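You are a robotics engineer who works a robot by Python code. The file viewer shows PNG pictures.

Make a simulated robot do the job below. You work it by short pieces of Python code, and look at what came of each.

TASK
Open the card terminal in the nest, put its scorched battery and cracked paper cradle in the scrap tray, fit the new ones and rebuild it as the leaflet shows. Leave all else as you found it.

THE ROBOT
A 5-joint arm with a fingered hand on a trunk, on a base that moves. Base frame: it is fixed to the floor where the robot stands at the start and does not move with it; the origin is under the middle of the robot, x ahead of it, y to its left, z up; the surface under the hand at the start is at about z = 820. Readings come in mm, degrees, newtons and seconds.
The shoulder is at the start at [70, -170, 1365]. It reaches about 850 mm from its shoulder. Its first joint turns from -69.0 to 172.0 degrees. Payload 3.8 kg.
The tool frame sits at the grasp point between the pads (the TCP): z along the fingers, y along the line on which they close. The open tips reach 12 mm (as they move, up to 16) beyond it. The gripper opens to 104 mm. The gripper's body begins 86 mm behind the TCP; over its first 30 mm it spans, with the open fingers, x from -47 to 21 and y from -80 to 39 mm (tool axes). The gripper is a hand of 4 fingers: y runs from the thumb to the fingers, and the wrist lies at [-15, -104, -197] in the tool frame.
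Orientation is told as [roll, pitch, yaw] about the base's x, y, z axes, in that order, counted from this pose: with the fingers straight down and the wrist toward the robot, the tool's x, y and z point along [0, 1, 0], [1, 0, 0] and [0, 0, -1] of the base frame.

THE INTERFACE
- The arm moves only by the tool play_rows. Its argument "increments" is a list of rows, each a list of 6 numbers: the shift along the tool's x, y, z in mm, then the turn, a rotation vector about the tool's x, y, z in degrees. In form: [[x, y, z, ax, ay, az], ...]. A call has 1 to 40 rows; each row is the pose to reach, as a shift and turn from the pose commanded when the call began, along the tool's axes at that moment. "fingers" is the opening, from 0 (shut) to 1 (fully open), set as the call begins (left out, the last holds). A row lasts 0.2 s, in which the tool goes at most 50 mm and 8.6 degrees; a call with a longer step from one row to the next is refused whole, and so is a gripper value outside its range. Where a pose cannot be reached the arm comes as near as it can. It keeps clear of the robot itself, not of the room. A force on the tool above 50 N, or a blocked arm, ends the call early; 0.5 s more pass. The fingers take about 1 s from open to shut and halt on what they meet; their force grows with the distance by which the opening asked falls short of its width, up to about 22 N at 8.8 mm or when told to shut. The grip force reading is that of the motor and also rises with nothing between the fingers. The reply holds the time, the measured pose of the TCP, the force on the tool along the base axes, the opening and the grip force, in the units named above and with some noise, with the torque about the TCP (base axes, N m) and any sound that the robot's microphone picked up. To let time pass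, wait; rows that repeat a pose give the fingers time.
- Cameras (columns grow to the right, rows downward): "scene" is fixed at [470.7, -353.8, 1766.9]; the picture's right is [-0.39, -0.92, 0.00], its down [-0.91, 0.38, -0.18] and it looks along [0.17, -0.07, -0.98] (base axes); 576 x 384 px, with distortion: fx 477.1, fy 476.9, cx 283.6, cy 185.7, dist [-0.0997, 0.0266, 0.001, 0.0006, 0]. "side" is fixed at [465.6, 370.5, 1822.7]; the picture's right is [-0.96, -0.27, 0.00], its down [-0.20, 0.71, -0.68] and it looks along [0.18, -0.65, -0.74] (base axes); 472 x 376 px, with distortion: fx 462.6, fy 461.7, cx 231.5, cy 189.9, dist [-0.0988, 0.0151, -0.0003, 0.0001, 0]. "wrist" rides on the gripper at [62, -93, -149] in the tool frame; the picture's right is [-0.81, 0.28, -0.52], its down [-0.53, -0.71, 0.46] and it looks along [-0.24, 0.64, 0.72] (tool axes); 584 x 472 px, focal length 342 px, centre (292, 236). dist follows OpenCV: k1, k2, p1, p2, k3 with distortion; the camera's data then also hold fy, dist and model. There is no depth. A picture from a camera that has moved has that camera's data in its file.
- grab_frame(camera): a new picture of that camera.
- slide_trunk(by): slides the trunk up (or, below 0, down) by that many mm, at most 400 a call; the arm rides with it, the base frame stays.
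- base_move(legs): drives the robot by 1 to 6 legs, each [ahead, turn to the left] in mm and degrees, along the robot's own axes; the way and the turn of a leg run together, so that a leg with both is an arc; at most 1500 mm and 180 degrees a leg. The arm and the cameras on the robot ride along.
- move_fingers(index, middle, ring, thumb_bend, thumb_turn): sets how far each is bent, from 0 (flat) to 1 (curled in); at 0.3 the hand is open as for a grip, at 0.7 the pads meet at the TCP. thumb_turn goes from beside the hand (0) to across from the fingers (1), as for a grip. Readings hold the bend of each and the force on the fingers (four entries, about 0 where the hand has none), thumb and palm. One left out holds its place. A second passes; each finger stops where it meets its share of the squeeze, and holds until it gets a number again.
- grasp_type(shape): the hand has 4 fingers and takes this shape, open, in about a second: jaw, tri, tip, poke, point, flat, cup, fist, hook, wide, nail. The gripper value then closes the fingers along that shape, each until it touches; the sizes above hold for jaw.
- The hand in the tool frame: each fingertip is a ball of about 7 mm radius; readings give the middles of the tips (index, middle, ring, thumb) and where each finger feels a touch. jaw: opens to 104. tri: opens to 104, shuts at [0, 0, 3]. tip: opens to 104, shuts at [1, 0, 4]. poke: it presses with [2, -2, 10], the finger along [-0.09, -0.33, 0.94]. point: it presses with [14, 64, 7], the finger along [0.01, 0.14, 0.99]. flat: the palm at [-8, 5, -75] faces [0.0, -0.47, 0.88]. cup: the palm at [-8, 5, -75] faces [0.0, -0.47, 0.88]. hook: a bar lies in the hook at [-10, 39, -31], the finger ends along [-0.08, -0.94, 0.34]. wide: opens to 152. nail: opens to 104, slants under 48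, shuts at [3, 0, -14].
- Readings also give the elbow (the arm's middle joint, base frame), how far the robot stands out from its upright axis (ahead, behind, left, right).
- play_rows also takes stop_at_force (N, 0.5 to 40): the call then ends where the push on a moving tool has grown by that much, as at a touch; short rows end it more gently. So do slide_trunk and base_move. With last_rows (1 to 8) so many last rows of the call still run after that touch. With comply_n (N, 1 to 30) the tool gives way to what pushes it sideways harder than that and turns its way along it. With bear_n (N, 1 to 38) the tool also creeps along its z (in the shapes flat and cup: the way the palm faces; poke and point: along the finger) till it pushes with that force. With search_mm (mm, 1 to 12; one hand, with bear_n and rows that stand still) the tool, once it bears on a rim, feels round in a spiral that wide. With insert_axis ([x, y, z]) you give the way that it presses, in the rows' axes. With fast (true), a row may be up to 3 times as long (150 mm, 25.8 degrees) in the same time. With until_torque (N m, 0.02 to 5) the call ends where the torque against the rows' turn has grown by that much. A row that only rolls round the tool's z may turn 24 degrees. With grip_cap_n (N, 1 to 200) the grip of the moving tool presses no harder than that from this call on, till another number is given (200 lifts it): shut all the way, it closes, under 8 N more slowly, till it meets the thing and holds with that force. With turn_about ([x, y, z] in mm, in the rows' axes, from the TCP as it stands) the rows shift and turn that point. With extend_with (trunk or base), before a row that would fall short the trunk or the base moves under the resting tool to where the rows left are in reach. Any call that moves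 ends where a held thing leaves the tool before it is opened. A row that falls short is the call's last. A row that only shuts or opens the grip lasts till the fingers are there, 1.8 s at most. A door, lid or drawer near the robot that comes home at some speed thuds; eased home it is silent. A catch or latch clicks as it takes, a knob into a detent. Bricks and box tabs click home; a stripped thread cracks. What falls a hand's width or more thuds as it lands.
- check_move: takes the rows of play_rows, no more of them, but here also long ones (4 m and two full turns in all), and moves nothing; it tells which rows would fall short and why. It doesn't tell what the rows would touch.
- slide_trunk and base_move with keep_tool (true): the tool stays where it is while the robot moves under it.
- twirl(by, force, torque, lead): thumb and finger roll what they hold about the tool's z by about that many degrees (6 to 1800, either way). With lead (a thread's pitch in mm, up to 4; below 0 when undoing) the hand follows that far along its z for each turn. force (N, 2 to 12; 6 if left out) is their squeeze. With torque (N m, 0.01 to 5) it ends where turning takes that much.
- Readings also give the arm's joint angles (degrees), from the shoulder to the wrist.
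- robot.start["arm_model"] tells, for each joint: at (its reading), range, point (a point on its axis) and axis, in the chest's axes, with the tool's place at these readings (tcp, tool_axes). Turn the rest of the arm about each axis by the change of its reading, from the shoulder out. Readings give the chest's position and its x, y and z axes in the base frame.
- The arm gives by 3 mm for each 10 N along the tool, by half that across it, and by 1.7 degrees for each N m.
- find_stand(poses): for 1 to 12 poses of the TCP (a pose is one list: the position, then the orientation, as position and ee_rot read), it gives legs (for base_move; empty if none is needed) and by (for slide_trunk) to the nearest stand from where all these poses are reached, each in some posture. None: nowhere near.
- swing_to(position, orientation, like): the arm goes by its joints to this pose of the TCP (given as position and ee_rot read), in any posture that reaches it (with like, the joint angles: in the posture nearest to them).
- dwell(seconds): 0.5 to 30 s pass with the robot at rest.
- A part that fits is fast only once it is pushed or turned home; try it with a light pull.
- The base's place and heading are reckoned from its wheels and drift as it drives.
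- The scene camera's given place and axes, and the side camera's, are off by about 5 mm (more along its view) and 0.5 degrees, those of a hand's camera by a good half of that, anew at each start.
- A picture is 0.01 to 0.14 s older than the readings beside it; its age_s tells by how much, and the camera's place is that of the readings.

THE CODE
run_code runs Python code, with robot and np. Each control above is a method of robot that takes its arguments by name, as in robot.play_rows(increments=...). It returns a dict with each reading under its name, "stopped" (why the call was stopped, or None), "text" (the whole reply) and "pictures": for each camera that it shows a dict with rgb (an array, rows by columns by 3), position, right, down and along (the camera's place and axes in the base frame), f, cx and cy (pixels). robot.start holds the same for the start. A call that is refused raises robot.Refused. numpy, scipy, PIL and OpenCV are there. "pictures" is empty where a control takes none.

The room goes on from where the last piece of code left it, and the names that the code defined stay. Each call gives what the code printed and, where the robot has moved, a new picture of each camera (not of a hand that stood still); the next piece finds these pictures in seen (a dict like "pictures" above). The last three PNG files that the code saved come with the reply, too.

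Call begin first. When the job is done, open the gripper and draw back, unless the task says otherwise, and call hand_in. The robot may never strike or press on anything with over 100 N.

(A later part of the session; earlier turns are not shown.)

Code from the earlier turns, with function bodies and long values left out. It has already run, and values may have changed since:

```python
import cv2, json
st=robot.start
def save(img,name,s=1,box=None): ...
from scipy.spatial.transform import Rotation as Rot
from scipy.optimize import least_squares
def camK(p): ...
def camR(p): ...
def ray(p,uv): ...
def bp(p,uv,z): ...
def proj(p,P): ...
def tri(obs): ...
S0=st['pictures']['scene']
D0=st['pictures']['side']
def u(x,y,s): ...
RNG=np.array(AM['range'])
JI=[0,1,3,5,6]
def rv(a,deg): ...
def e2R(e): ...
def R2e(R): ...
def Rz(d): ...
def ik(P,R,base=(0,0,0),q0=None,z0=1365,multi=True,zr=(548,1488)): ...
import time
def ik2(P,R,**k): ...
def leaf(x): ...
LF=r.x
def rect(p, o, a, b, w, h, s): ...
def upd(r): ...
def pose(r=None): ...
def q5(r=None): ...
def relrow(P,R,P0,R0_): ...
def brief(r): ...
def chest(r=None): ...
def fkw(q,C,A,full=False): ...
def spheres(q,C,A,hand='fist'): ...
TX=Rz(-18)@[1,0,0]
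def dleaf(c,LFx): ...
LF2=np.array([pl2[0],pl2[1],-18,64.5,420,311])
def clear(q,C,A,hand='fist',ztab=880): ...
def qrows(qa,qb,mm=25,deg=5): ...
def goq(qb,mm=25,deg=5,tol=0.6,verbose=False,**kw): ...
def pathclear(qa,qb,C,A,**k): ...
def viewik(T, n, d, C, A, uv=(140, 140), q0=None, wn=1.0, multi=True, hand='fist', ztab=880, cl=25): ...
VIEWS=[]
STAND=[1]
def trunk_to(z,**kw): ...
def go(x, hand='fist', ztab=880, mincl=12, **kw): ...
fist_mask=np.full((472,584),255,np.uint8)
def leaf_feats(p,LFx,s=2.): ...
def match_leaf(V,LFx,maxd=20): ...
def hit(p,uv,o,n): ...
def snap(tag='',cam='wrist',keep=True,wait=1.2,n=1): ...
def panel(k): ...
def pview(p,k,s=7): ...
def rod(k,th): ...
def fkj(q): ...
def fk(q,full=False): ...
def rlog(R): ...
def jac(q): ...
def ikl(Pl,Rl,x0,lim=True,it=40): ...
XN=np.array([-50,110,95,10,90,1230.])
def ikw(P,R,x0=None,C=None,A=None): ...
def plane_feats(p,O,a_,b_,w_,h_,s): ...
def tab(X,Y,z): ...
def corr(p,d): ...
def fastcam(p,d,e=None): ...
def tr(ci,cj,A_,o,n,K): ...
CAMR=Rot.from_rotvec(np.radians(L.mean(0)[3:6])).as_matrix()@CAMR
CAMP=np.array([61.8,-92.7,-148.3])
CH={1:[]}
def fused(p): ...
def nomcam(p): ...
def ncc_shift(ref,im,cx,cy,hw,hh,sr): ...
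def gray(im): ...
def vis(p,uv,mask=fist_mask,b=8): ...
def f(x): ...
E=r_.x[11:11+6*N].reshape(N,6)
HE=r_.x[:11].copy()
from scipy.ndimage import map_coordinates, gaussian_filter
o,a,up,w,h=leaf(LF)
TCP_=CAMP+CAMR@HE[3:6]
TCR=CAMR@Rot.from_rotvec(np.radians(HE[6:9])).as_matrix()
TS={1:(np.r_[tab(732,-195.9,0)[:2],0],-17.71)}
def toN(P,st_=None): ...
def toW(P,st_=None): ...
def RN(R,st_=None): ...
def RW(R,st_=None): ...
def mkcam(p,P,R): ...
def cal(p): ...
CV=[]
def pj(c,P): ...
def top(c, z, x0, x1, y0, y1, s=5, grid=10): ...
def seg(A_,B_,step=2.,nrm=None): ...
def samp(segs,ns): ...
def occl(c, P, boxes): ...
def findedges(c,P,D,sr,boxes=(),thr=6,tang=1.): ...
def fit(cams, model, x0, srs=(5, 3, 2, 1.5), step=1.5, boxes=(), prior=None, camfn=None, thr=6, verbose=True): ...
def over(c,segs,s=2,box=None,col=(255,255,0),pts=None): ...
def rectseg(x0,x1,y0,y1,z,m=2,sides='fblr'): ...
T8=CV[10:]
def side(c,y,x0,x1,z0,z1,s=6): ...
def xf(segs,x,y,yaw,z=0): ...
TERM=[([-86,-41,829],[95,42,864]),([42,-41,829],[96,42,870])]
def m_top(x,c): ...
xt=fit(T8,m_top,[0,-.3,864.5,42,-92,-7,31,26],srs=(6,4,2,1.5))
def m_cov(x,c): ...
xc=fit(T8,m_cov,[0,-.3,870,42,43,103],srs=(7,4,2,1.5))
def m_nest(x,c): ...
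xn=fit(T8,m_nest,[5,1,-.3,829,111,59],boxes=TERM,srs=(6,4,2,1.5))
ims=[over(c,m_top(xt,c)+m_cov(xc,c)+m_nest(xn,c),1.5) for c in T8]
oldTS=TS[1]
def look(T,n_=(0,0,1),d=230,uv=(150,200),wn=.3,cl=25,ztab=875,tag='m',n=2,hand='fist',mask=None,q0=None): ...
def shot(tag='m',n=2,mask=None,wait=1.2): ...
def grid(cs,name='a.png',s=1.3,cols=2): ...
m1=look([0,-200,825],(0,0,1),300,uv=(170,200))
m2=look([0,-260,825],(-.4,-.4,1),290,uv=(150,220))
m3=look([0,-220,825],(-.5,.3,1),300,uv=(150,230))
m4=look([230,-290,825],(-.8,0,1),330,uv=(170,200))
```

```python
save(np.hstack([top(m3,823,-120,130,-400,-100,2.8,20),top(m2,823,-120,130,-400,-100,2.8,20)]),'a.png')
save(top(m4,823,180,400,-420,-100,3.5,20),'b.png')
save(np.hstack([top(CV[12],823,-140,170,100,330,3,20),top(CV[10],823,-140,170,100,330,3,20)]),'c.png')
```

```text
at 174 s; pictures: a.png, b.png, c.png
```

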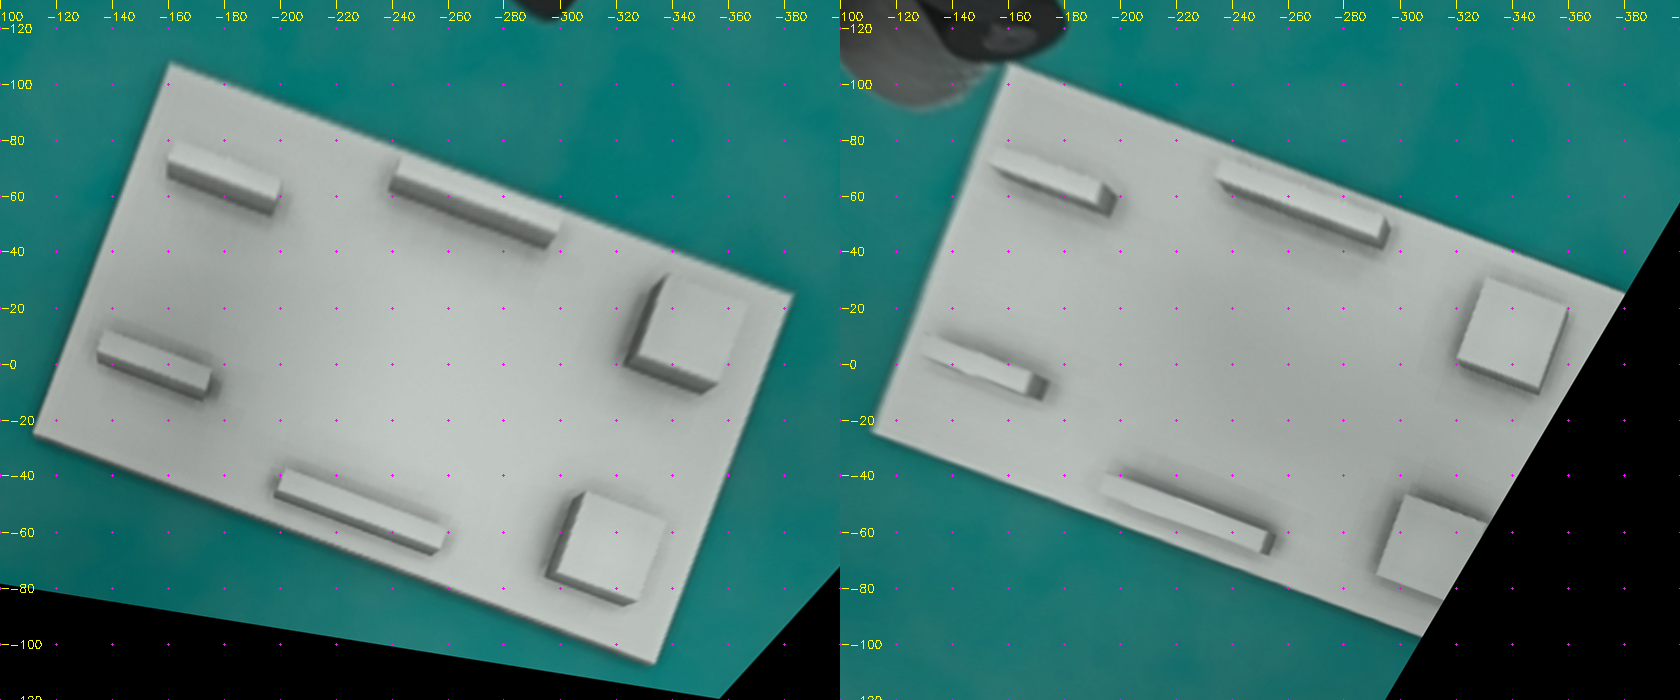

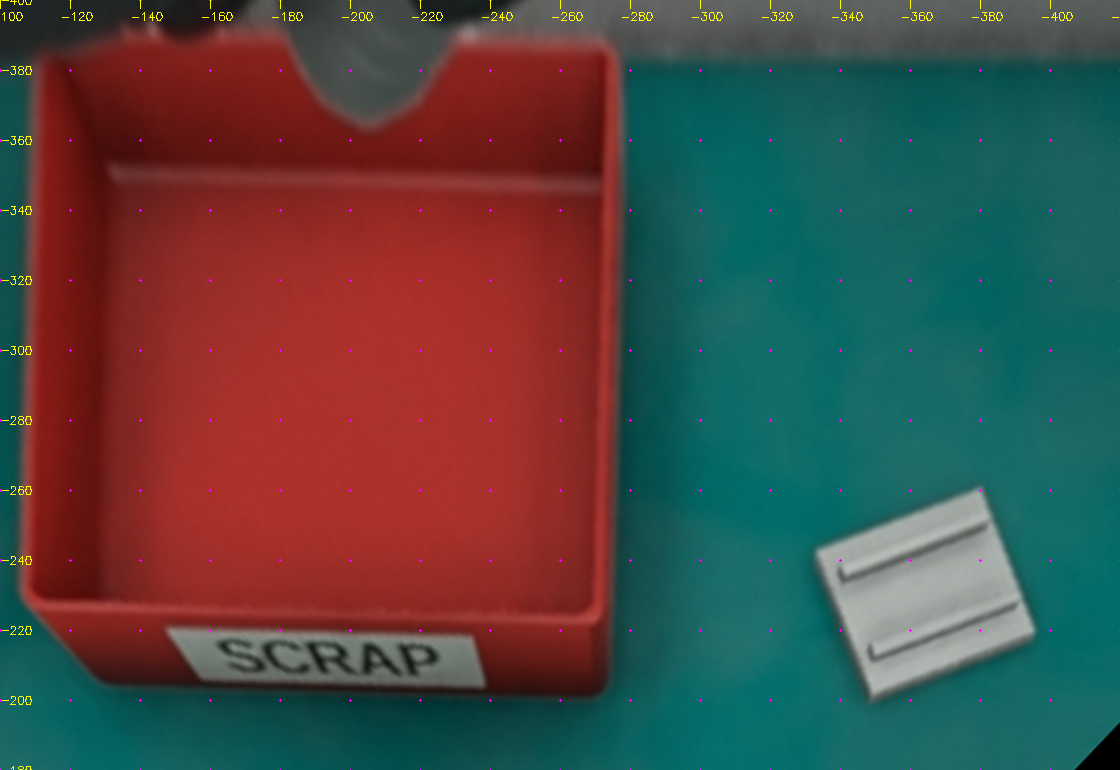

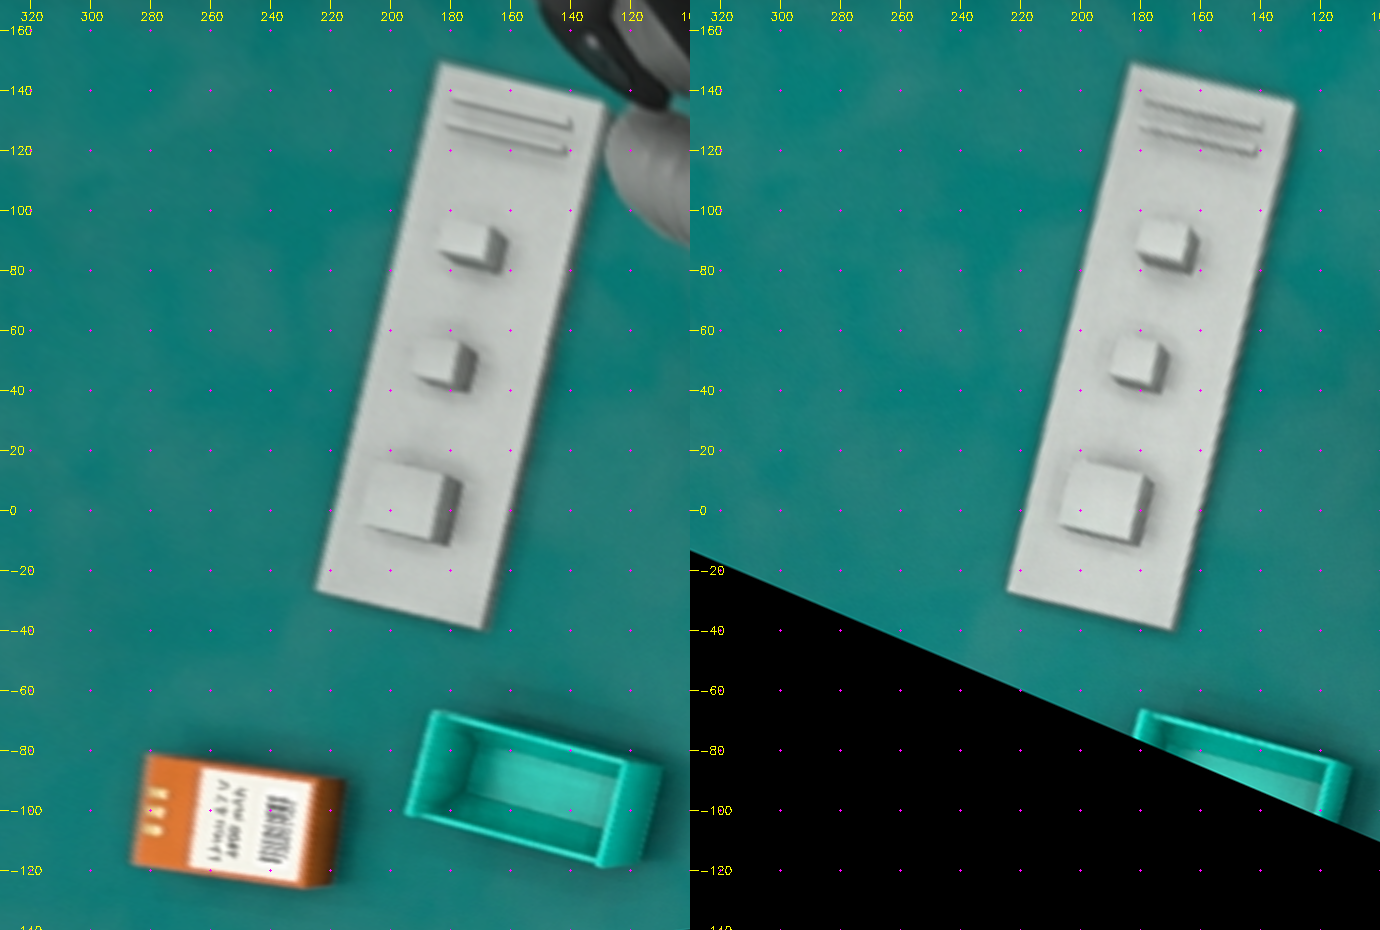

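```python
def boxsegs(c,cx,cy,yaw,hl,hw,z0,z1,m=1.,bottom=True,vert=True):
    # visible edges of an upright box from camera c
    cl=Rz(yaw).T@(c['position']-[cx,cy,0]);S=rectseg(-hl,hl,-hw,hw,z1,m)
    v={'f':cl[0]<-hl,'b':cl[0]>hl,'r':cl[1]<-hw,'l':cl[1]>hw}
    if bottom: S+=rectseg(-hl,hl,-hw,hw,z0,m,''.join(k for k in v if v[k]))
    if vert and z1-z0>4:
        for sx,kx in((-1,'f'),(1,'b')):
            for sy,ky in((-1,'r'),(1,'l')):
                if v[kx] or v[ky]: S.append(([sx*hl,sy*hw,z0+.7],[sx*hl,sy*hw,z1-.7]))
    return xf(S,cx,cy,yaw)
def farsegs(c,cx,cy,yaw,hl,hw,z,m=2):
    cl=Rz(yaw).T@(c['position']-[cx,cy,0])
    v={'f':cl[0]<-hl,'b':cl[0]>hl,'r':cl[1]<-hw,'l':cl[1]>hw}
    return xf(rectseg(-hl,hl,-hw,hw,z,m,''.join(k for k in v if not v[k])),cx,cy,yaw)
MV=[m1,m2,m3,CV[13]]
def m_big(x,c): return xf(rectseg(-x[3],x[3],-x[4],x[4],x[5]),x[0],x[1],x[2])
BIG=fit(MV,m_big,[.5,-247.7,-20.3,71,118.5,823],srs=(4,2,1.5))
def inplate(B,uv): return (Rz(B[2])@[uv[0],uv[1],0])[:2]+B[:2]
def toplate(B,xy): return (Rz(B[2]).T@[xy[0]-B[0],xy[1]-B[1],0])[:2]
RB={}
for nm,xy,hl,hw in (('s1',(64,-178),3,20),('s2',(-1,-155),3,20),('l1',(54,-268),3,30),('l2',(-54,-228),3,30),('p1',(11,-341),15,15),('p2',(-65,-314),15,15)):
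    uv=toplate(BIG,xy)
    def m_(x,c): return boxsegs(c,*inplate(BIG,x[:2]),BIG[2],x[2],x[3],BIG[5],x[4])
    RB[nm]=fit(MV,m_,[uv[0],uv[1],hl,hw,833],srs=(4,3,2,1.5),thr=4,prior=[3,3,1,1,3])
SV=[CV[i] for i in (10,11,12,13,14,16,17)]
STR=fit(SV,m_big,[55,176,-13.3,90,29,823],srs=(4,2,1.5))
for nm,xy,hl,hw in (('a',(2,190),12,12),('b',(48,179),7,7),('c',(87,170),7,7)):
    uv=toplate(STR,xy)
    def m_(x,c): return boxsegs(c,*inplate(STR,x[:2]),STR[2],x[2],x[3],STR[5],x[4])
    RB[nm]=fit(SV,m_,[uv[0],uv[1],hl,hw,833],srs=(4,3,2,1.5),thr=4,prior=[3,3,1,1,3])
SML=fit([m4,m2],m_big,[230,-364.5,20.5,22.5,25,823],prior=[5,5,5,5,5,.3])
def allrest(c):
    S=m_big(BIG,c)+m_big(STR,c)+m_big(SML,c)
    for nm,x in RB.items():
        B=STR if nm in 'abc' else BIG
        S+=boxsegs(c,*inplate(B,x[:2]),B[2],x[2],x[3],B[5],x[4])
    return S
grid([over(c,allrest(c),1.5) for c in (m2,m3,CV[12],CV[13])],s=1)
```

```text
fit [  -0.35 -247.21  -20.38   70.1   118.2   823.66] n 1351 mad 0.22 inl 0.83 sd [0.04 0.05 0.02 0.03 0.04 0.07]
Traceback (most recent call last):
  File "code27", line 25, in <module>
    RB[nm]=fit(MV,m_,[uv[0],uv[1],hl,hw,833],srs=(4,3,2,1.5),thr=4,prior=[3,3,1,1,3])
           ~~~^^^^^^^^^^^^^^^^^^^^^^^^^^^^^^^^^^^^^^^^^^^^^^^^^^^^^^^^^^^^^^^^^^^^^^^
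  File "code23", line 83, in fit
    r=least_squares(f,x,loss='cauchy',f_scale=max(.3,sr/6),max_nfev=15);x=r.x
  File "code23", line 81, in f
    r=[((pj(camfn(y,k,c),samp(model(y,D_[k][5]),D_[k][0])[0][D_[k][1]])-D_[k][2])*D_[k][3]).sum(1) for k,c in enumerate(cams)]
                         ~~~~~~~~~~~~~~~~~~~~~~~~~~~~~~~~~~~^^^^^^^^^^
IndexError: boolean index did not match indexed array along axis 0; size of axis is 81 but size of corresponding boolean axis is 96
at 174 s; pictures: none, as the robot has not moved
```

```python
def xf(segs,x,y,yaw,z=0):
    R=rod(np.array([0,0,1.]),np.radians(yaw));t=np.array([x,y,z],float);return [(R@np.array(s_[0],float)+t,R@np.array(s_[1],float)+t)+tuple(s_[2:]) for s_ in segs]
def xfT(segs,P,R): return [(R@np.array(s_[0],float)+P,R@np.array(s_[1],float)+P)+tuple(s_[2:]) for s_ in segs]
def boxloc(cl,x0,x1,y0,y1,z0,z1,m=1.,bottom=True,vert=True,near=True):
    v={'f':cl[0]<x0,'b':cl[0]>x1,'r':cl[1]<y0,'l':cl[1]>y1}
    S=[s_+(near or not v[k],) for s_,k in zip(rectseg(x0,x1,y0,y1,z1,m),'fblr')]
    if bottom: S+=[s_+(v[k],) for s_,k in zip(rectseg(x0,x1,y0,y1,z0,m),'fblr')]
    if vert:
        for xx,kx in((x0,'f'),(x1,'b')):
            for yy,ky in((y0,'r'),(y1,'l')):
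                S.append(([xx,yy,z0+.5],[xx,yy,z1-.5],(v[kx] or v[ky]) and z1-z0>3))
    return S
def boxsegs(c,cx,cy,yaw,hl,hw,z0,z1,**k):
    cl=rod(np.array([0,0,1.]),np.radians(yaw)).T@(c['position']-[cx,cy,0])
    return xf(boxloc(cl,-hl,hl,-hw,hw,z0,z1,**k),cx,cy,yaw)
def fit(cams,model,x0,srs=(5,3,2,1.5),step=1.5,boxes=(),prior=None,camfn=None,thr=6,verbose=True):
    x0=np.array(x0,float);x=x0.copy();camfn=camfn or (lambda x,k,c:c)
    for sr in srs:
        D_=[]
        for k,c in enumerate(cams):
            cc=camfn(x,k,c);S=model(x,cc);ns=[max(1,int(np.linalg.norm(np.array(s_[1])-s_[0])/step)) for s_ in S]
            P,D,I=samp(S,ns);ok,q,n=findedges(cc,P,D,sr,boxes,thr)
            ok&=np.array([len(s_)<3 or bool(s_[2]) for s_ in S])[I]
            T_=np.concatenate([(np.arange(m)+.5)/m for m in ns])
            D_.append((T_[ok][:,None],ok,q[ok],n[ok],I[ok],cc))
        def f(y):
            r=[]
            for k,c in enumerate(cams):
                T_,ok,q,n,I,cc=D_[k]
                if len(I)==0: continue
                S=model(y,cc);A_=np.array([s_[0] for s_ in S],float)[I];B_=np.array([s_[1] for s_ in S],float)[I]
                r.append(np.nan_to_num(((pj(camfn(y,k,c),A_+T_*(B_-A_))-q)*n).sum(1)))
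            return np.concatenate(r+[(y-x0)/(np.array(prior) if prior is not None else 100.)*1.])
        fs=max(.3,sr/6);npar=len(x)
        def loss(z):
            rho=np.array([np.log1p(z),1/(1+z),-1/(1+z)**2]);rho[:,-npar:]=[z[-npar:],np.ones(npar),np.zeros(npar)];return rho
        r=least_squares(f,x,loss=loss,f_scale=fs,max_nfev=15);x=r.x
    res=r.fun[:-len(x)];fit.last=(D_,res);fit.sd=np.sqrt(np.diag(np.linalg.pinv(r.jac.T@r.jac)))*.5
    fit.n=len(res);fit.inl=np.mean(np.abs(res)<.6) if len(res) else 0
    if verbose: print('fit',np.round(x,2),'n',len(res),'mad %.2f'%np.median(np.abs(res)),'inl %.2f'%fit.inl,'sd',np.round(fit.sd,2))
    return x
_over=over
def over(c,segs,s=2,box=None,col=(255,255,0)): return _over(c,[s_ for s_ in segs if len(s_)<3 or s_[2]],s,box,col)
RB={}
for nm,xy,hl,hw in (('s1',(64,-178),3,20),('s2',(-1,-155),3,20),('l1',(54,-268),3,30),('l2',(-54,-228),3,30),('p1',(11,-341),15,15),('p2',(-65,-314),15,15)):
    uv=toplate(BIG,xy)
    def m_(x,c): return boxsegs(c,*inplate(BIG,x[:2]),BIG[2],x[2],x[3],BIG[5],x[4])
    RB[nm]=fit(MV,m_,[uv[0],uv[1],hl,hw,833],srs=(4,3,2,1.5),thr=4,prior=[3,3,1,1,3])
SV=[CV[i] for i in (10,11,12,13,14,16,17)]
STR=fit(SV,m_big,[55,176,-13.3,90,29,823],srs=(4,2,1.5))
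for nm,xy,hl,hw in (('a',(2,190),12,12),('b',(48,179),7,7),('c',(87,170),7,7)):
    uv=toplate(STR,xy)
    def m_(x,c): return boxsegs(c,*inplate(STR,x[:2]),STR[2],x[2],x[3],STR[5],x[4])
    RB[nm]=fit(SV,m_,[uv[0],uv[1],hl,hw,833],srs=(4,3,2,1.5),thr=4,prior=[3,3,1,1,3])
SML=fit([m4,m2],m_big,[230,-364.5,20.5,22.5,25,823],prior=[5,5,5,5,5,.3])
def allrest(c):
    S=m_big(BIG,c)+m_big(STR,c)+m_big(SML,c)
    for nm,x in RB.items():
        B=STR if nm in 'abc' else BIG
        S+=boxsegs(c,*inplate(B,x[:2]),B[2],x[2],x[3],B[5],x[4])
    return S
grid([over(c,allrest(c),1.5) for c in (m2,m3,CV[12],CV[13])],s=1)
```

```text
fit [ 34.82  84.93   3.69  20.04 831.42] n 381 mad 0.29 inl 0.76 sd [0.11 0.13 0.08 0.13 0.18]
fit [-32.99  85.4    1.86  19.78 831.45] n 179 mad 0.31 inl 0.77 sd [0.09 0.16 0.09 0.16 0.33]
fit [ 57.81  -0.14   3.93  29.88 831.82] n 526 mad 0.32 inl 0.71 sd [0.09 0.11 0.06 0.11 0.13]
fit [-58.73   0.16   3.84  29.67 832.78] n 363 mad 0.25 inl 0.64 sd [0.04 0.12 0.03 0.11 0.15]
fit [ 43.46 -84.58  15.82  14.17 832.93] n 229 mad 0.31 inl 0.66 sd [0.13 0.06 0.12 0.06 0.35]
fit [-36.59 -84.82  14.99  14.8  831.9 ] n 129 mad 0.15 inl 0.81 sd [0.09 0.08 0.09 0.09 0.18]
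fit [ 53.95 175.89 -13.34  90.07  28.08 823.78] n 1434 mad 0.09 inl 1.00 sd [0.06 0.07 0.03 0.04 0.03 0.09]
fit [-55.15   2.44  10.83  14.23 831.74] n 373 mad 0.18 inl 0.81 sd [0.06 0.13 0.06 0.1  0.14]
fit [ -8.06  -0.16   6.89   6.72 831.6 ] n 247 mad 0.19 inl 0.84 sd [0.09 0.14 0.08 0.09 0.17]
fit [ 31.8   -0.14   5.8    7.73 831.39] n 281 mad 0.19 inl 0.89 sd [0.09 0.12 0.08 0.09 0.17]
fit [ 231.1  -364.8    20.88   22.07   24.88  822.99] n 146 mad 0.10 inl 0.89 sd [0.14 0.11 0.25 0.07 0.11 0.15]
at 174 s; pictures: a.png
```

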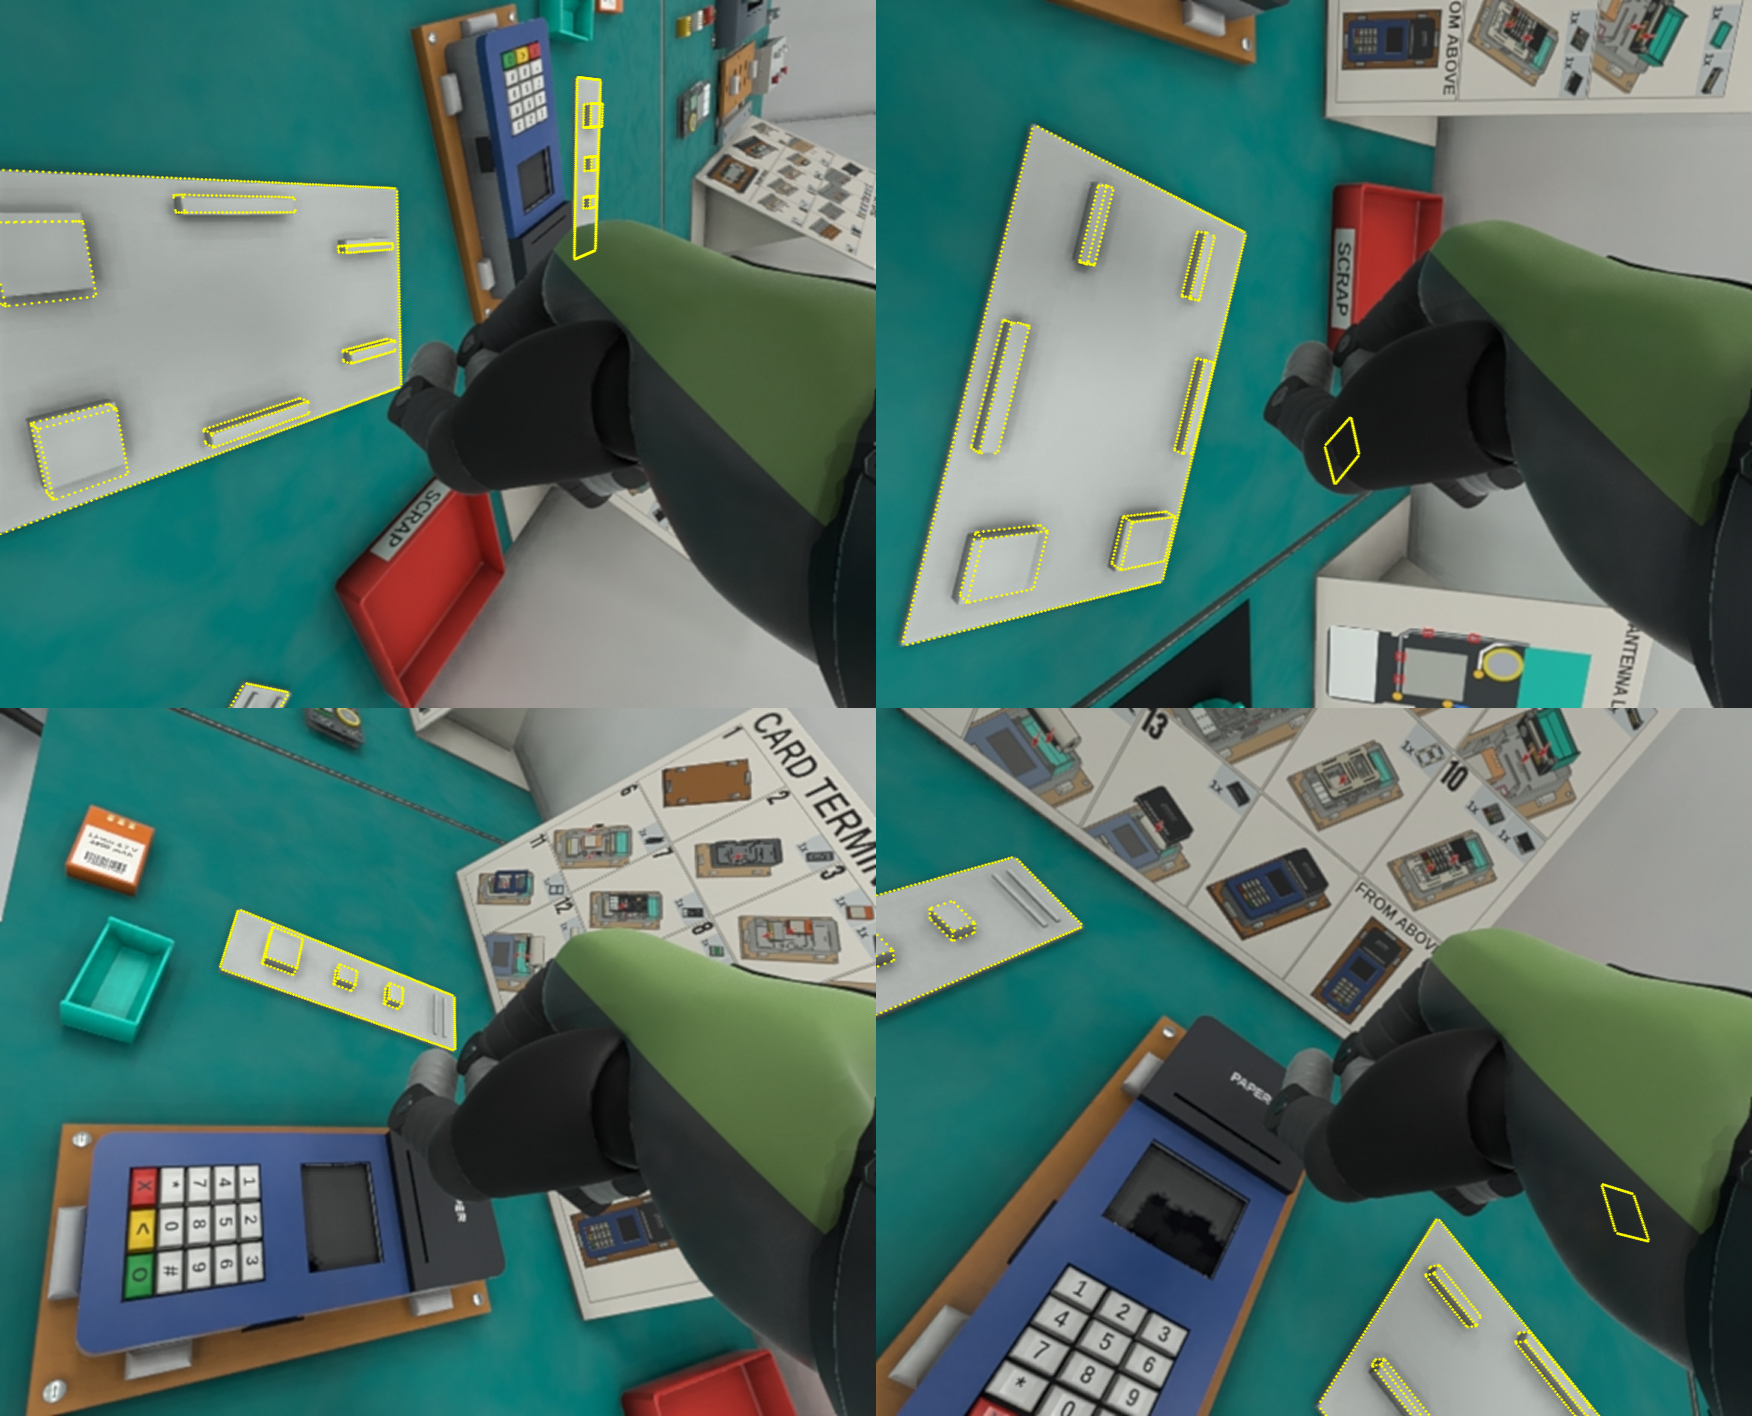

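```python
def RNy(yaw,tx=0,ty=0): return e2R([0,0,yaw])@Rot.from_rotvec([tx,ty,0],degrees=True).as_matrix()
from scipy.interpolate import RegularGridInterpolator
gx=np.arange(240,661,20.);gy=np.arange(-740,-139,20.);gw=np.arange(-40,101,10.)
t=time.time();G=np.full((len(gw),len(gx),len(gy)),-30.)
def margin(q):
    if q is None: return -10.
    return min((q[:5]-RNG[JI,0]).min(),(RNG[JI,1]-q[:5]).min(),(q[5]-1000)/8,20)
for k,yw in enumerate(gw):
    R_=e2R([0,0,yw])
    for i,x_ in enumerate(gx):
        for j,y_ in enumerate(gy):
            if np.hypot(x_-70,y_+100)>760: G[k,i,j]=-10;continue
            G[k,i,j]=margin(ikl(np.array([x_,y_,850.]),R_,XN,it=16))
print(time.time()-t)
GI=RegularGridInterpolator((gw,gx,gy),G,bounds_error=False,fill_value=-10)
def smarg(B,poses):
    # B: (n,3) stands in N ; poses: list of (x,y,[yaws])
    out=[]
    c_,s_=np.cos(np.radians(B[:,2])),np.sin(np.radians(B[:,2]))
    for x_,y_,yws in poses:
        dx=x_-B[:,0];dy=y_-B[:,1];lx=c_*dx+s_*dy;ly=-s_*dx+c_*dy
        out.append(np.max([GI(np.c_[yw-B[:,2],lx,ly]) for yw in yws],0))
    return np.array(out).T
BS=np.array([(x_,y_,h_) for x_ in np.arange(-760,-459,10.) for y_ in np.arange(-400,700,10.) for h_ in np.arange(-40,91,3.)])
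def best(poses,n=3,B=BS):
    m=smarg(B,poses);sc=m.min(1)+.02*m.mean(1);i=np.argsort(-sc)[:n]
    for k in i: print(B[k],m[k])
    return B[i[0]]
print('now',toN([190,0,0]))
A_=[(68,0,[90]),(-55,0,[90]),(-25,0,[90])]
print('term a');best(A_)
print('term a+rails');best(A_+[(29,-167,[70]),(0,-247,[70])])
print('term a (no cover)+rails+ped');best(A_[1:]+[(8,0,[90]),(29,-167,[70]),(0,-247,[70]),(11,-342,range(20,100,10)),(-66,-314,range(20,100,10))])
print('term a+b');best(A_+[(78,0,[0]),(45,0,[0])])
print('term b');best([(78,0,[0]),(45,0,[0])])
print('term b + strip');best([(78,0,[0]),(45,0,[0]),(128,160,[-13])])
print('term b + small');best([(78,0,[0]),(231,-365,[21])])
print('small');best([(231,-365,[21])])
print('strip');best([(128,160,[-13])])
print('tray');best([(260,-200,range(0,100,10))])
```

```text
24.622142553329468
now [-556.16  252.96    0.  ]
term a
[-510. -220.   59.] [18.84 19.11 19.73]
[-510. -210.   59.] [18.92 18.92 18.72]
[-520. -190.   56.] [18.68 19.38 19.33]
term a+rails
[-520. -400.   80.] [15.35 15.89 15.63 13.56 15.99]
[-530. -400.   80.] [15.35 15.79 15.57 13.48 15.81]
[-500. -380.   77.] [16.13 17.14 16.69 13.4  15.36]
term a (no cover)+rails+ped
[-640.  110.   32.] [15.01 16.64 11.22 13.93 11.23 12.89 13.77]
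[-640.  120.   32.] [14.2  16.49 12.3  13.8  11.19 12.89 13.78]
[-650.   80.   35.] [15.43 16.54 11.58 13.73 11.04 12.99 14.14]
term a+b
[-480.  290.   11.] [5.9  5.65 8.69 5.81 6.9 ]
[-470.  270.   11.] [8.52 6.09 9.2  5.39 6.31]
[-470.  280.   11.] [9.6  5.38 8.37 5.75 6.87]
term b
[-460.  300.   35.] [14.9  19.79]
[-460.  290.   35.] [14.38 19.27]
[-460.  350.   32.] [14.28 18.24]
term b + strip
[-460.  620.   -1.] [ 4.19 11.78  2.67]
[-460.  650.    8.] [ 6.01 10.86  2.57]
[-460.  610.   -1.] [ 7.02 12.62  2.49]
term b + small
[-460.  120.   26.] [-9.61  0.12]
[-460.  290.   38.] [ 18.07 -10.  ]
[-460.  280.   38.] [ 17.38 -10.  ]
small
[-460. -100.   50.] [13.14]
[-460.  -80.   20.] [13.04]
[-460.  -70.   20.] [13.04]
strip
[-460.  690.   26.] [5.88]
[-460.  690.   -4.] [5.8]
[-460.  680.   26.] [5.79]
tray
[-460. -250.   50.] [16.89]
[-470. -240.   50.] [16.69]
[-460. -130.   41.] [16.67]
at 174 s; pictures: none, as the robot has not moved
```

```python
c=CV[15]
print('caster',bp(c,(418,22),30),bp(c,(425,45),30),'seat edge',bp(c,(540,30),520),bp(c,(560,62),520))
c=CV[11];print('caster',bp(c,(160,50),30))
print('base top',bp(c,(67,168),300),bp(c,(0,95),300), toN(bp(S0,(215,314),300)))
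print('legs',toN(bp(D0,u(906,850,3),0)),toN(bp(D0,u(1047,633,3),0)))
print('a + park');best(A_+[(-108,-140,range(70,111,10)),(135,-335,range(60,111,10))])
print('a + cover park + rails');best(A_+[(-108,-140,range(70,111,10)),(29,-167,[70]),(0,-247,[70])],B=BS[BS[:,2]<60])
print('all');best(A_+[(-108,-140,range(60,111,10)),(29,-167,[70]),(0,-247,[70]),(11,-342,range(20,100,10)),(-66,-314,range(20,100,10))],B=BS[BS[:,2]<60])
grid([CV[15],CV[16]],s=1.4)
```

```text
caster [-601.43 1315.65   30.  ] [-515.88 1358.63   30.  ] seat edge [-385.79 1238.15  520.  ] [-305.9  1385.28  520.  ]
caster [-604.7  1329.99   30.  ]
base top [-357.83  378.87  300.  ] [-573.77  453.3   300.  ] [-283.12  218.79  300.  ]
legs [ -66.67 -405.11    0.  ] [ -69.89 -922.15    0.  ]
a + park
[-520. -400.   74.] [13.91 15.53 16.6  13.53 14.98]
[-510. -400.   74.] [14.6  14.71 16.39 13.33 15.2 ]
[-530. -370.   71.] [13.58 16.44 17.14 13.2  14.45]
a + cover park + rails
[-630. -180.   59.] [12.08 16.66 17.14 11.21 12.5  11.17]
[-640. -170.   59.] [11.54 16.15 16.66 11.15 12.49 11.2 ]
[-620. -190.   59.] [12.5  17.27 17.67 11.28 12.52 11.14]
all
[-560.  150.   26.] [ 6.91 11.08 13.43  6.21 11.05  8.18 12.99 13.81]
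[-550.  130.   26.] [ 7.12 12.19 14.57  6.1  10.93  7.82 13.09 13.94]
[-540.  110.   26.] [ 6.42 13.57 15.98  6.02 10.9   7.55 13.19 14.08]
at 174 s; pictures: a.png
```

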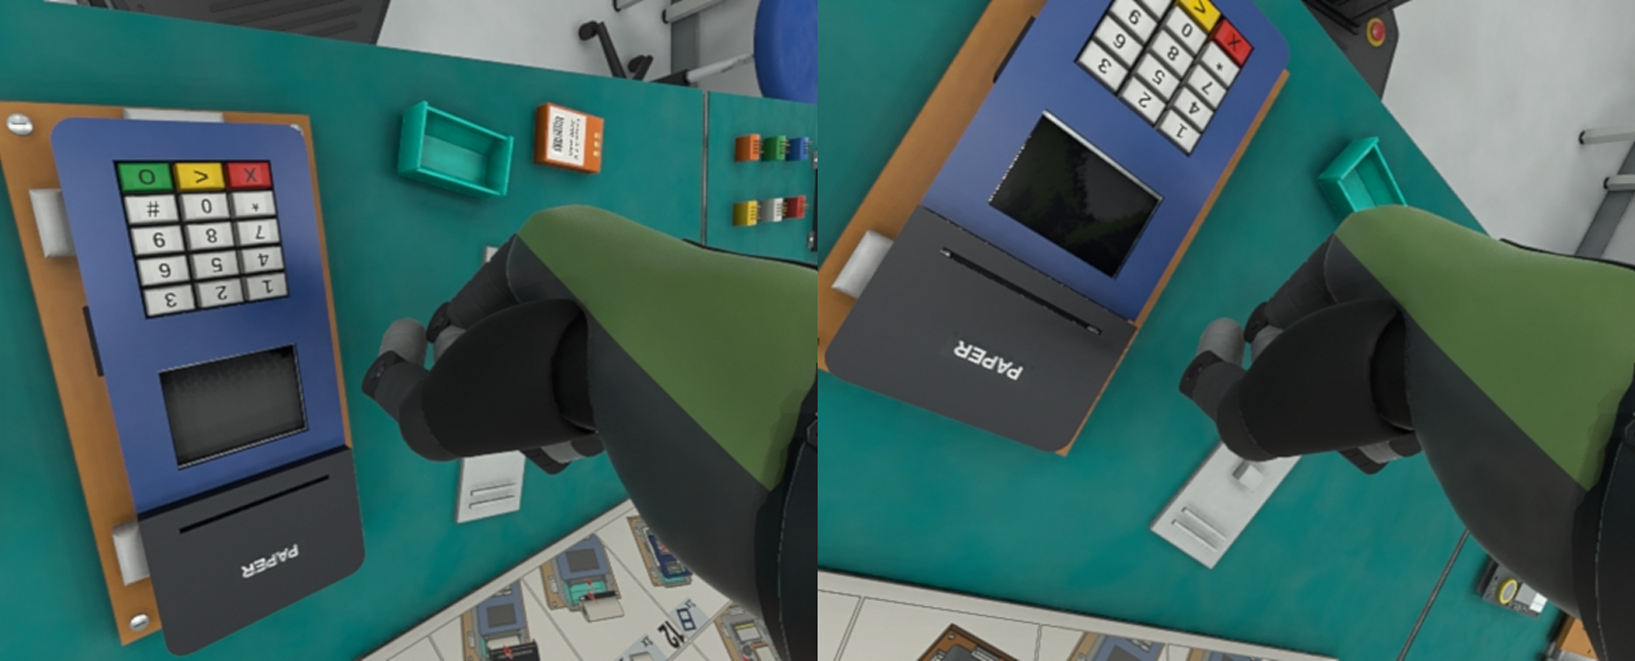

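```python
oN=toN(o+up*h,1);aN=Rz(TS[1][1]).T@a;bN=-Rz(TS[1][1]).T@up
print('leaflet top-left',oN,aN,bN)
LS=2.;acc=0;wsum=0
for c in CV[:10]:
    im=gray(rect(c,oN,aN,bN,w,h,LS));pm=dict(c);pm['rgb']=fist_mask;m=cv2.erode((rect(pm,oN,aN,bN,w,h,LS)>200).astype(np.uint8),np.ones((11,11))).astype(np.float32)
    xs,ys=np.meshgrid((np.arange(im.shape[1])+.5)/LS,(np.arange(im.shape[0])+.5)/LS);Pq=oN+xs[...,None]*aN+ys[...,None]*bN-c['position']
    d=np.linalg.norm(Pq,axis=2);res=np.abs(Pq@np.cross(aN,bN))/d/(Pq@c['along'])**3*d
    wgt=cv2.GaussianBlur(m,(0,0),3)*m*np.abs(res*4e4)**3
    im=im/np.percentile(im[m>0],85)*200
    acc=acc+im*wgt;wsum=wsum+wgt
LREF=(acc/np.maximum(wsum,1e-9)).astype(np.float32);LOK=wsum>1e-4
save(np.clip(LREF,0,255).astype(np.uint8),'a.png')
def leafpts(c,sr=5):
    im=gray(rect(c,oN,aN,bN,w,h,LS));pm=dict(c);pm['rgb']=c['mask'];m=rect(pm,oN,aN,bN,w,h,LS)>200
    ref=cv2.GaussianBlur(LREF,(0,0),.9);P=[];U=[];s_=int(sr*LS);hw=20
    for cy in range(60,590,30):
        for cx in range(40,810,30):
            if not (LOK[cy-hw:cy+hw,cx-hw:cx+hw].all() and m[max(0,cy-hw-2):cy+hw+2,max(0,cx-hw-2):cx+hw+2].all()): continue
            t=ref[cy-hw:cy+hw,cx-hw:cx+hw];gy_,gx_=np.gradient(t);ev=np.linalg.eigvalsh([[np.mean(gx_*gx_),np.mean(gx_*gy_)],[np.mean(gx_*gy_),np.mean(gy_*gy_)]])
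            if ev[0]<15 or cy-hw-s_<0 or cx-hw-s_<0: continue
            r=ncc_shift(ref,im,cx,cy,hw,hw,s_)
            if r is None or r[2]<.85: continue
            P.append(oN+aN*cx/LS+bN*cy/LS);U.append(oN+aN*(cx+r[0])/LS+bN*(cy+r[1])/LS)
    if not P: return np.zeros((0,3)),np.zeros((0,2))
    return np.array(P),pj(c,np.array(U))
NEST=rectseg(-111.45,111.45,-59.04,59.04,830.14)
TERM=[([-97,-41,830],[97,41,864]),([38,-41,830],[97,41,870])]
OCC=list(TERM)
def landmarks(): return NEST+m_big(BIG,None)+m_big(STR,None)+m_big(SML,None)
def moved(c,d,piv=None):
    Rd=Rot.from_rotvec(np.radians(d[3:6])).as_matrix();piv=c['P'] if piv is None else piv
    q=mkcam(c,piv+Rd@(c['P']-piv)+d[:3],Rd@c['R']);return q
def loc(c,big=False,extra=(),verbose=True,leafw=1.):
    # refine the tool pose of one picture against the landmarks
    pr=np.array([8,8,.6,.05,.05,1.] if big else [.6,.6,.5,.05,.05,.06]);x=np.zeros(6)
    S=landmarks()+list(extra);ns=[max(1,int(np.linalg.norm(np.array(s_[1])-s_[0])/3)) for s_ in S];P,D,I=samp(S,ns)
    for sr in ((16,8,4,2,1.5) if big else (3,2,1.5)):
        cc=moved(c,x);ok,q,n=findedges(cc,P,D,sr,OCC,8);ok&=np.linalg.norm(P-cc['position'],axis=1)<520
        if sr in (16,3,4): LP,LU=leafpts(cc,12 if sr==16 else 4)
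        def f(y):
            cc=moved(c,y)
            return np.r_[((pj(cc,P[ok])-q[ok])*n[ok]).sum(1),(pj(cc,LP)-LU).ravel()*leafw,y/pr*1.]
        def loss(z):
            rho=np.array([np.log1p(z),1/(1+z),-1/(1+z)**2]);rho[:,-6:]=[z[-6:],np.ones(6),np.zeros(6)];return rho
        r=least_squares(f,x,loss=loss,f_scale=max(.3,sr/5),max_nfev=20);x=r.x
    ne=ok.sum();sd=np.sqrt(np.diag(np.linalg.inv(r.jac.T@r.jac)))*.8
    if verbose: print('loc',x,'edges',ne,'mad %.2f'%(np.median(np.abs(r.fun[:ne])) if ne else 0),'leaf',len(LP),'mad %.2f'%(np.median(np.abs(r.fun[ne:-6])) if len(LP) else 0),'sd',sd[:3])
    out=moved(c,x);out['dloc']=x;out['sd']=sd;return out
for i in list(range(10,22)): loc(CV[i])
# fixed cameras
def fixcam(p,d):
    q=dict(p);Rd=Rot.from_rotvec(np.radians(d[3:6])).as_matrix();Rn=Rz(TS[1][1]).T
    piv=np.array([0,0,830.]);q['position']=piv+Rd@(toN(p['position'],1)-piv)+d[:3];q['right'],q['down'],q['along']=(Rd@Rn@camR(p)).T;q['mask']=None;return q
FIX={}
for nm,p in (('scene',S0),('side',D0)):
    pts={'scene':[(u(637,597,2.5),[-103,51,831]),(u(769,587,2.5),[-103,-51,831]),(u(745,331,2.5),[103,-51,831]),(u(619,342,2.5),[103,51,831])],
         'side':[(u(817,741,3),[-103,51,831]),(u(874,664,3),[-103,-51,831]),(u(626,638,3),[103,51,831])]}[nm]
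    d0=least_squares(lambda d:np.r_[np.concatenate([proj(fixcam(p,d),np.array(P_,float))-uv for uv,P_ in pts]),d/[20,20,5,.5,.5,.5]],np.zeros(6)).x
    d=fit([p],lambda x,c:landmarks(),d0,srs=(4,2,1.5),step=3,boxes=OCC,camfn=lambda x,k,c:fixcam(c,x),prior=[10,10,10,.6,.6,.6]);FIX[nm]=d
def fixed(nm,n=3):
    gs=[robot.grab_frame(camera=nm)['pictures'][nm] for _ in range(n)];p=dict(gs[0]);p['rgb']=np.round(np.mean([g['rgb'] for g in gs],0)).astype(np.uint8)
    b=dict(st['pictures'][nm]);b['rgb']=p['rgb'];return fixcam(b,FIX[nm])
print(gs[0]['position'] if 0 else seen['scene']['position'])
```

```text
leaflet top-left [ 345.24  338.02 1093.53] [-0. -1.  0.] [-0.5   0.   -0.87]
loc [ 0.15 -0.1  -0.09  0.01 -0.01  0.01] edges 326 mad 0.10 leaf 151 mad 0.04 sd [0.14 0.11 0.14]
loc [ 0.05  0.02 -0.13 -0.02 -0.    0.  ] edges 180 mad 0.12 leaf 0 mad 0.00 sd [0.16 0.09 0.26]
loc [-0.01  0.03 -0.05 -0.01  0.02  0.  ] edges 293 mad 0.07 leaf 71 mad 0.06 sd [0.1  0.09 0.16]
loc [ 0.18  0.09  0.01 -0.02  0.02  0.  ] edges 275 mad 0.10 leaf 83 mad 0.05 sd [0.15 0.09 0.11]
loc [ 0.12  0.06 -0.01 -0.01  0.    0.  ] edges 184 mad 0.11 leaf 101 mad 0.04 sd [0.19 0.08 0.14]
loc [ 0.02  0.01 -0.01 -0.02  0.02  0.  ] edges 210 mad 0.10 leaf 10 mad 0.22 sd [0.13 0.07 0.14]
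loc [-0.04 -0.06  0.03 -0.    0.01 -0.01] edges 201 mad 0.07 leaf 0 mad 0.00 sd [0.11 0.08 0.13]
loc [ 0.12  0.04  0.    0.   -0.01  0.  ] edges 298 mad 0.09 leaf 66 mad 0.03 sd [0.16 0.09 0.1 ]
loc [ 0.79  0.12  0.33 -0.01  0.01  0.02] edges 223 mad 0.16 leaf 16 mad 0.13 sd [0.15 0.23 0.22]
loc [-0.11  0.23  0.22  0.02  0.02  0.01] edges 290 mad 0.15 leaf 0 mad 0.00 sd [0.13 0.22 0.16]
loc [ 0.2  -0.1  -0.24 -0.01  0.04 -0.02] edges 287 mad 0.07 leaf 36 mad 0.11 sd [0.09 0.12 0.11]
loc [-0.17 -0.05  0.6   0.05  0.   -0.05] edges 56 mad 0.17 leaf 56 mad 0.08 sd [0.18 0.23 0.18]
fit [  5.24  -3.11 -14.26  -0.2    0.14  -0.07] n 663 mad 0.08 inl 0.96 sd [0.14 0.07 0.37 0.07 0.13 0.03]
fit [ 3.83  8.52 -8.25  0.22  0.36  0.6 ] n 578 mad 0.08 inl 0.98 sd [0.46 0.69 1.09 0.08 0.09 0.04]
[ 470.7 -353.8 1766.9]
at 174 s; pictures: a.png
```

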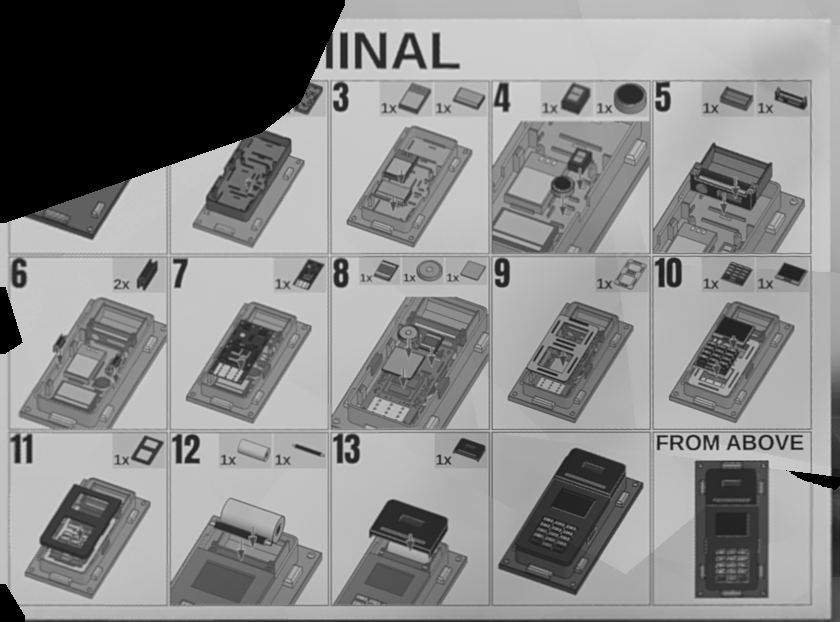

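```python
def clear(q,C,A,hand='fist',ztab=880):
    m=[1e9,''];o1,y1=TS[1];o2,y2=TS[STAND[0]];Rr=Rz(y1-y2)
    for c,r_ in spheres(q,C,A,hand):
        c=Rr@(c-o2)+o1
        dx=582-c@TX
        dt=np.hypot(max(dx,0),max(c[2]-ztab,0)) if (dx>0 or c[2]>ztab) else c[2]-ztab
        for d,nm in ((dt,'table'),(dleaf(c,LF),'leaf'),(dleaf(c,LF2),'leaf2'),(1120-c@TX,'wall')):
            if d-r_<m[0]: m=[round(float(d-r_),1),nm]
    return m
def baseN():
    C,A=chest();P=toN(C);An=RN(A);return np.array([P[0],P[1],np.degrees(np.arctan2(An[1,0],An[0,0]))])
def wrap(a_): return (a_+180)%360-180
def sweepclear(path,hand='open',ztab=880):
    q=q5();z=chest()[0][2];m=[1e9]
    for b0,b1 in zip(path[:-1],path[1:]):
        for t in np.linspace(0,1,15):
            b=b0+(b1-b0)*t;Cw=toW([b[0],b[1],z]);m=min(m,clear(q,Cw,RW(Rz(b[2])),hand,ztab),key=lambda v:v[0])
    return m
def drive(x,y,hd,ztab=880,dry=False):
    b=baseN();d=np.array([x,y])-b[:2];L_=np.linalg.norm(d)
    if L_<12: legs=[[0,wrap(hd-b[2])]];path=[b,np.r_[b[:2],b[2]+legs[0][1]]]
    else:
        an=np.degrees(np.arctan2(d[1],d[0]));opts=[]
        for sg,a_ in ((1,an),(-1,an+180)):
            t1=wrap(a_-b[2]);t2=wrap(hd-a_);opts.append((abs(t1)+abs(t2),[[0,t1],[sg*L_,0],[0,t2]]))
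        legs=min(opts)[1];h1=b[2]+legs[0][1]
        path=[b,np.r_[b[:2],h1],np.r_[x,y,h1],np.r_[x,y,h1+legs[2][1]]]
    legs=[[float(round(l[0],1)),float(round(l[1],2))] for l in legs if abs(l[0])>1 or abs(l[1])>.3]
    m=sweepclear(path,ztab=ztab);print('legs',legs,'clear',m)
    if dry: return
    assert m[0]>25
    r=upd(robot.base_move(legs=legs));old=STAND[0];STAND[0]=max(TS)+1;TS[STAND[0]]=TS[old]
    upd(robot.dwell(seconds=1));print('base',baseN(),r['stopped'],[ (k,v) for k,v in r.items() if 'sound' in k])
    return r
def setstand(cs):
    # cs: localised pictures of this stand -> new odometry-to-N transform
    Pw_=np.array([fused(c)[0] for c in cs]);Pn=np.array([c['P'] for c in cs])
    yaw=np.mean([np.degrees(rlog(fused(c)[1]@c['R'].T)[2]) for c in cs])
    o_=(Pw_-Pn@Rz(yaw).T).mean(0);old=TS[STAND[0]];TS[STAND[0]]=(o_,yaw)
    print('stand',STAND[0],'shift',o_-old[0],'yaw %.2f'%(yaw-old[1]),'res',np.round((Pw_-Pn@Rz(yaw).T-o_),2).tolist())
def ikN(P,R,x0=None):
    C,A=chest();x=ikw(toW(P),RW(R),np.r_[q5(),C[2]] if x0 is None else x0)
    if x is None and x0 is None: x=ikw(toW(P),RW(R),XN)
    return x
QC=np.array([-50,105,100,0,80.])
r=go(np.r_[QC,1400]);print(brief(r))
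drive(-530,-380,72)
```

```text
P [626.8, -442.2, 1013.8] e [-7.8, -0.5, 26.0] F [0.4, 1.4, -0.2] q [-50.2, 105.1, 99.9, 0.2, 80.2] chest 1400.0 w 0.0 ff 0.1 stop None
legs [[0.0, 74.28], [-633.2, 0.0], [0.0, -20.4]] clear [123.7, 'table']
base [-542.27 -387.77   71.34] None []
at 191 s; pictures: scene, wrist, side
```

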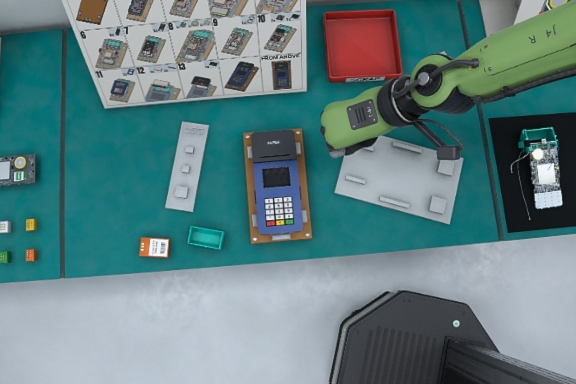

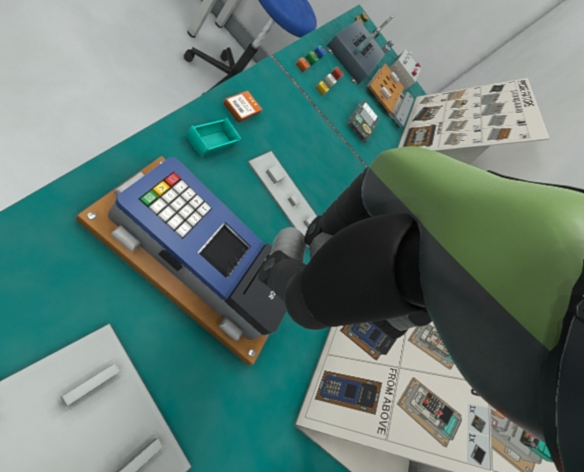

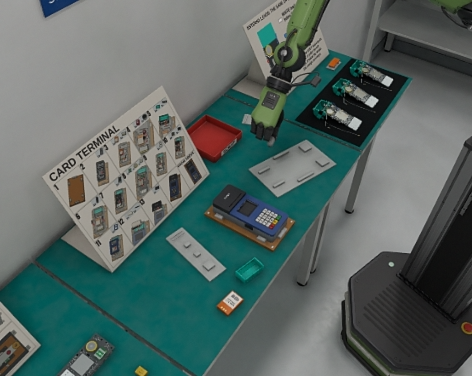

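```python
c=shot();c=loc(c,big=True);setstand([c]);print(baseN())
save(over(c,landmarks(),2),'a.png')
def goN(P,R,hand='open',ztab=880,**k):
    x=ikN(P,R)
    assert x is not None,'no ik'
    return go(x,hand=hand,ztab=ztab,**k)
cs=[c]
for P_,yw in (([68,0,930],90),([20,-30,960],100)):
    goN(P_,RNy(yw),hand='fist');c=loc(shot());cs.append(c);print(c['P'],R2e(c['R']))
setstand(cs);grid(cs[1:],'b.png')
```

```text
loc [11.29  9.46 -0.17  0.01  0.02  1.32] edges 229 mad 0.11 leaf 25 mad 0.21 sd [0.2  0.16 0.3 ]
stand 2 shift [-204.81  118.28   -0.38] yaw 8.75 res [[0.0, 0.0, 0.0]]
[-373.74 -384.44   62.6 ]
Traceback (most recent call last):
  File "code33", line 10, in <module>
    goN(P_,RNy(yw),hand='fist');c=loc(shot());cs.append(c);print(c['P'],R2e(c['R']))
    ~~~^^^^^^^^^^^^^^^^^^^^^^^^
  File "code33", line 6, in goN
    assert x is not None,'no ik'
           ^^^^^^^^^^^^^
AssertionError: no ik
at 192 s; pictures: scene, wrist, side, a.png
```

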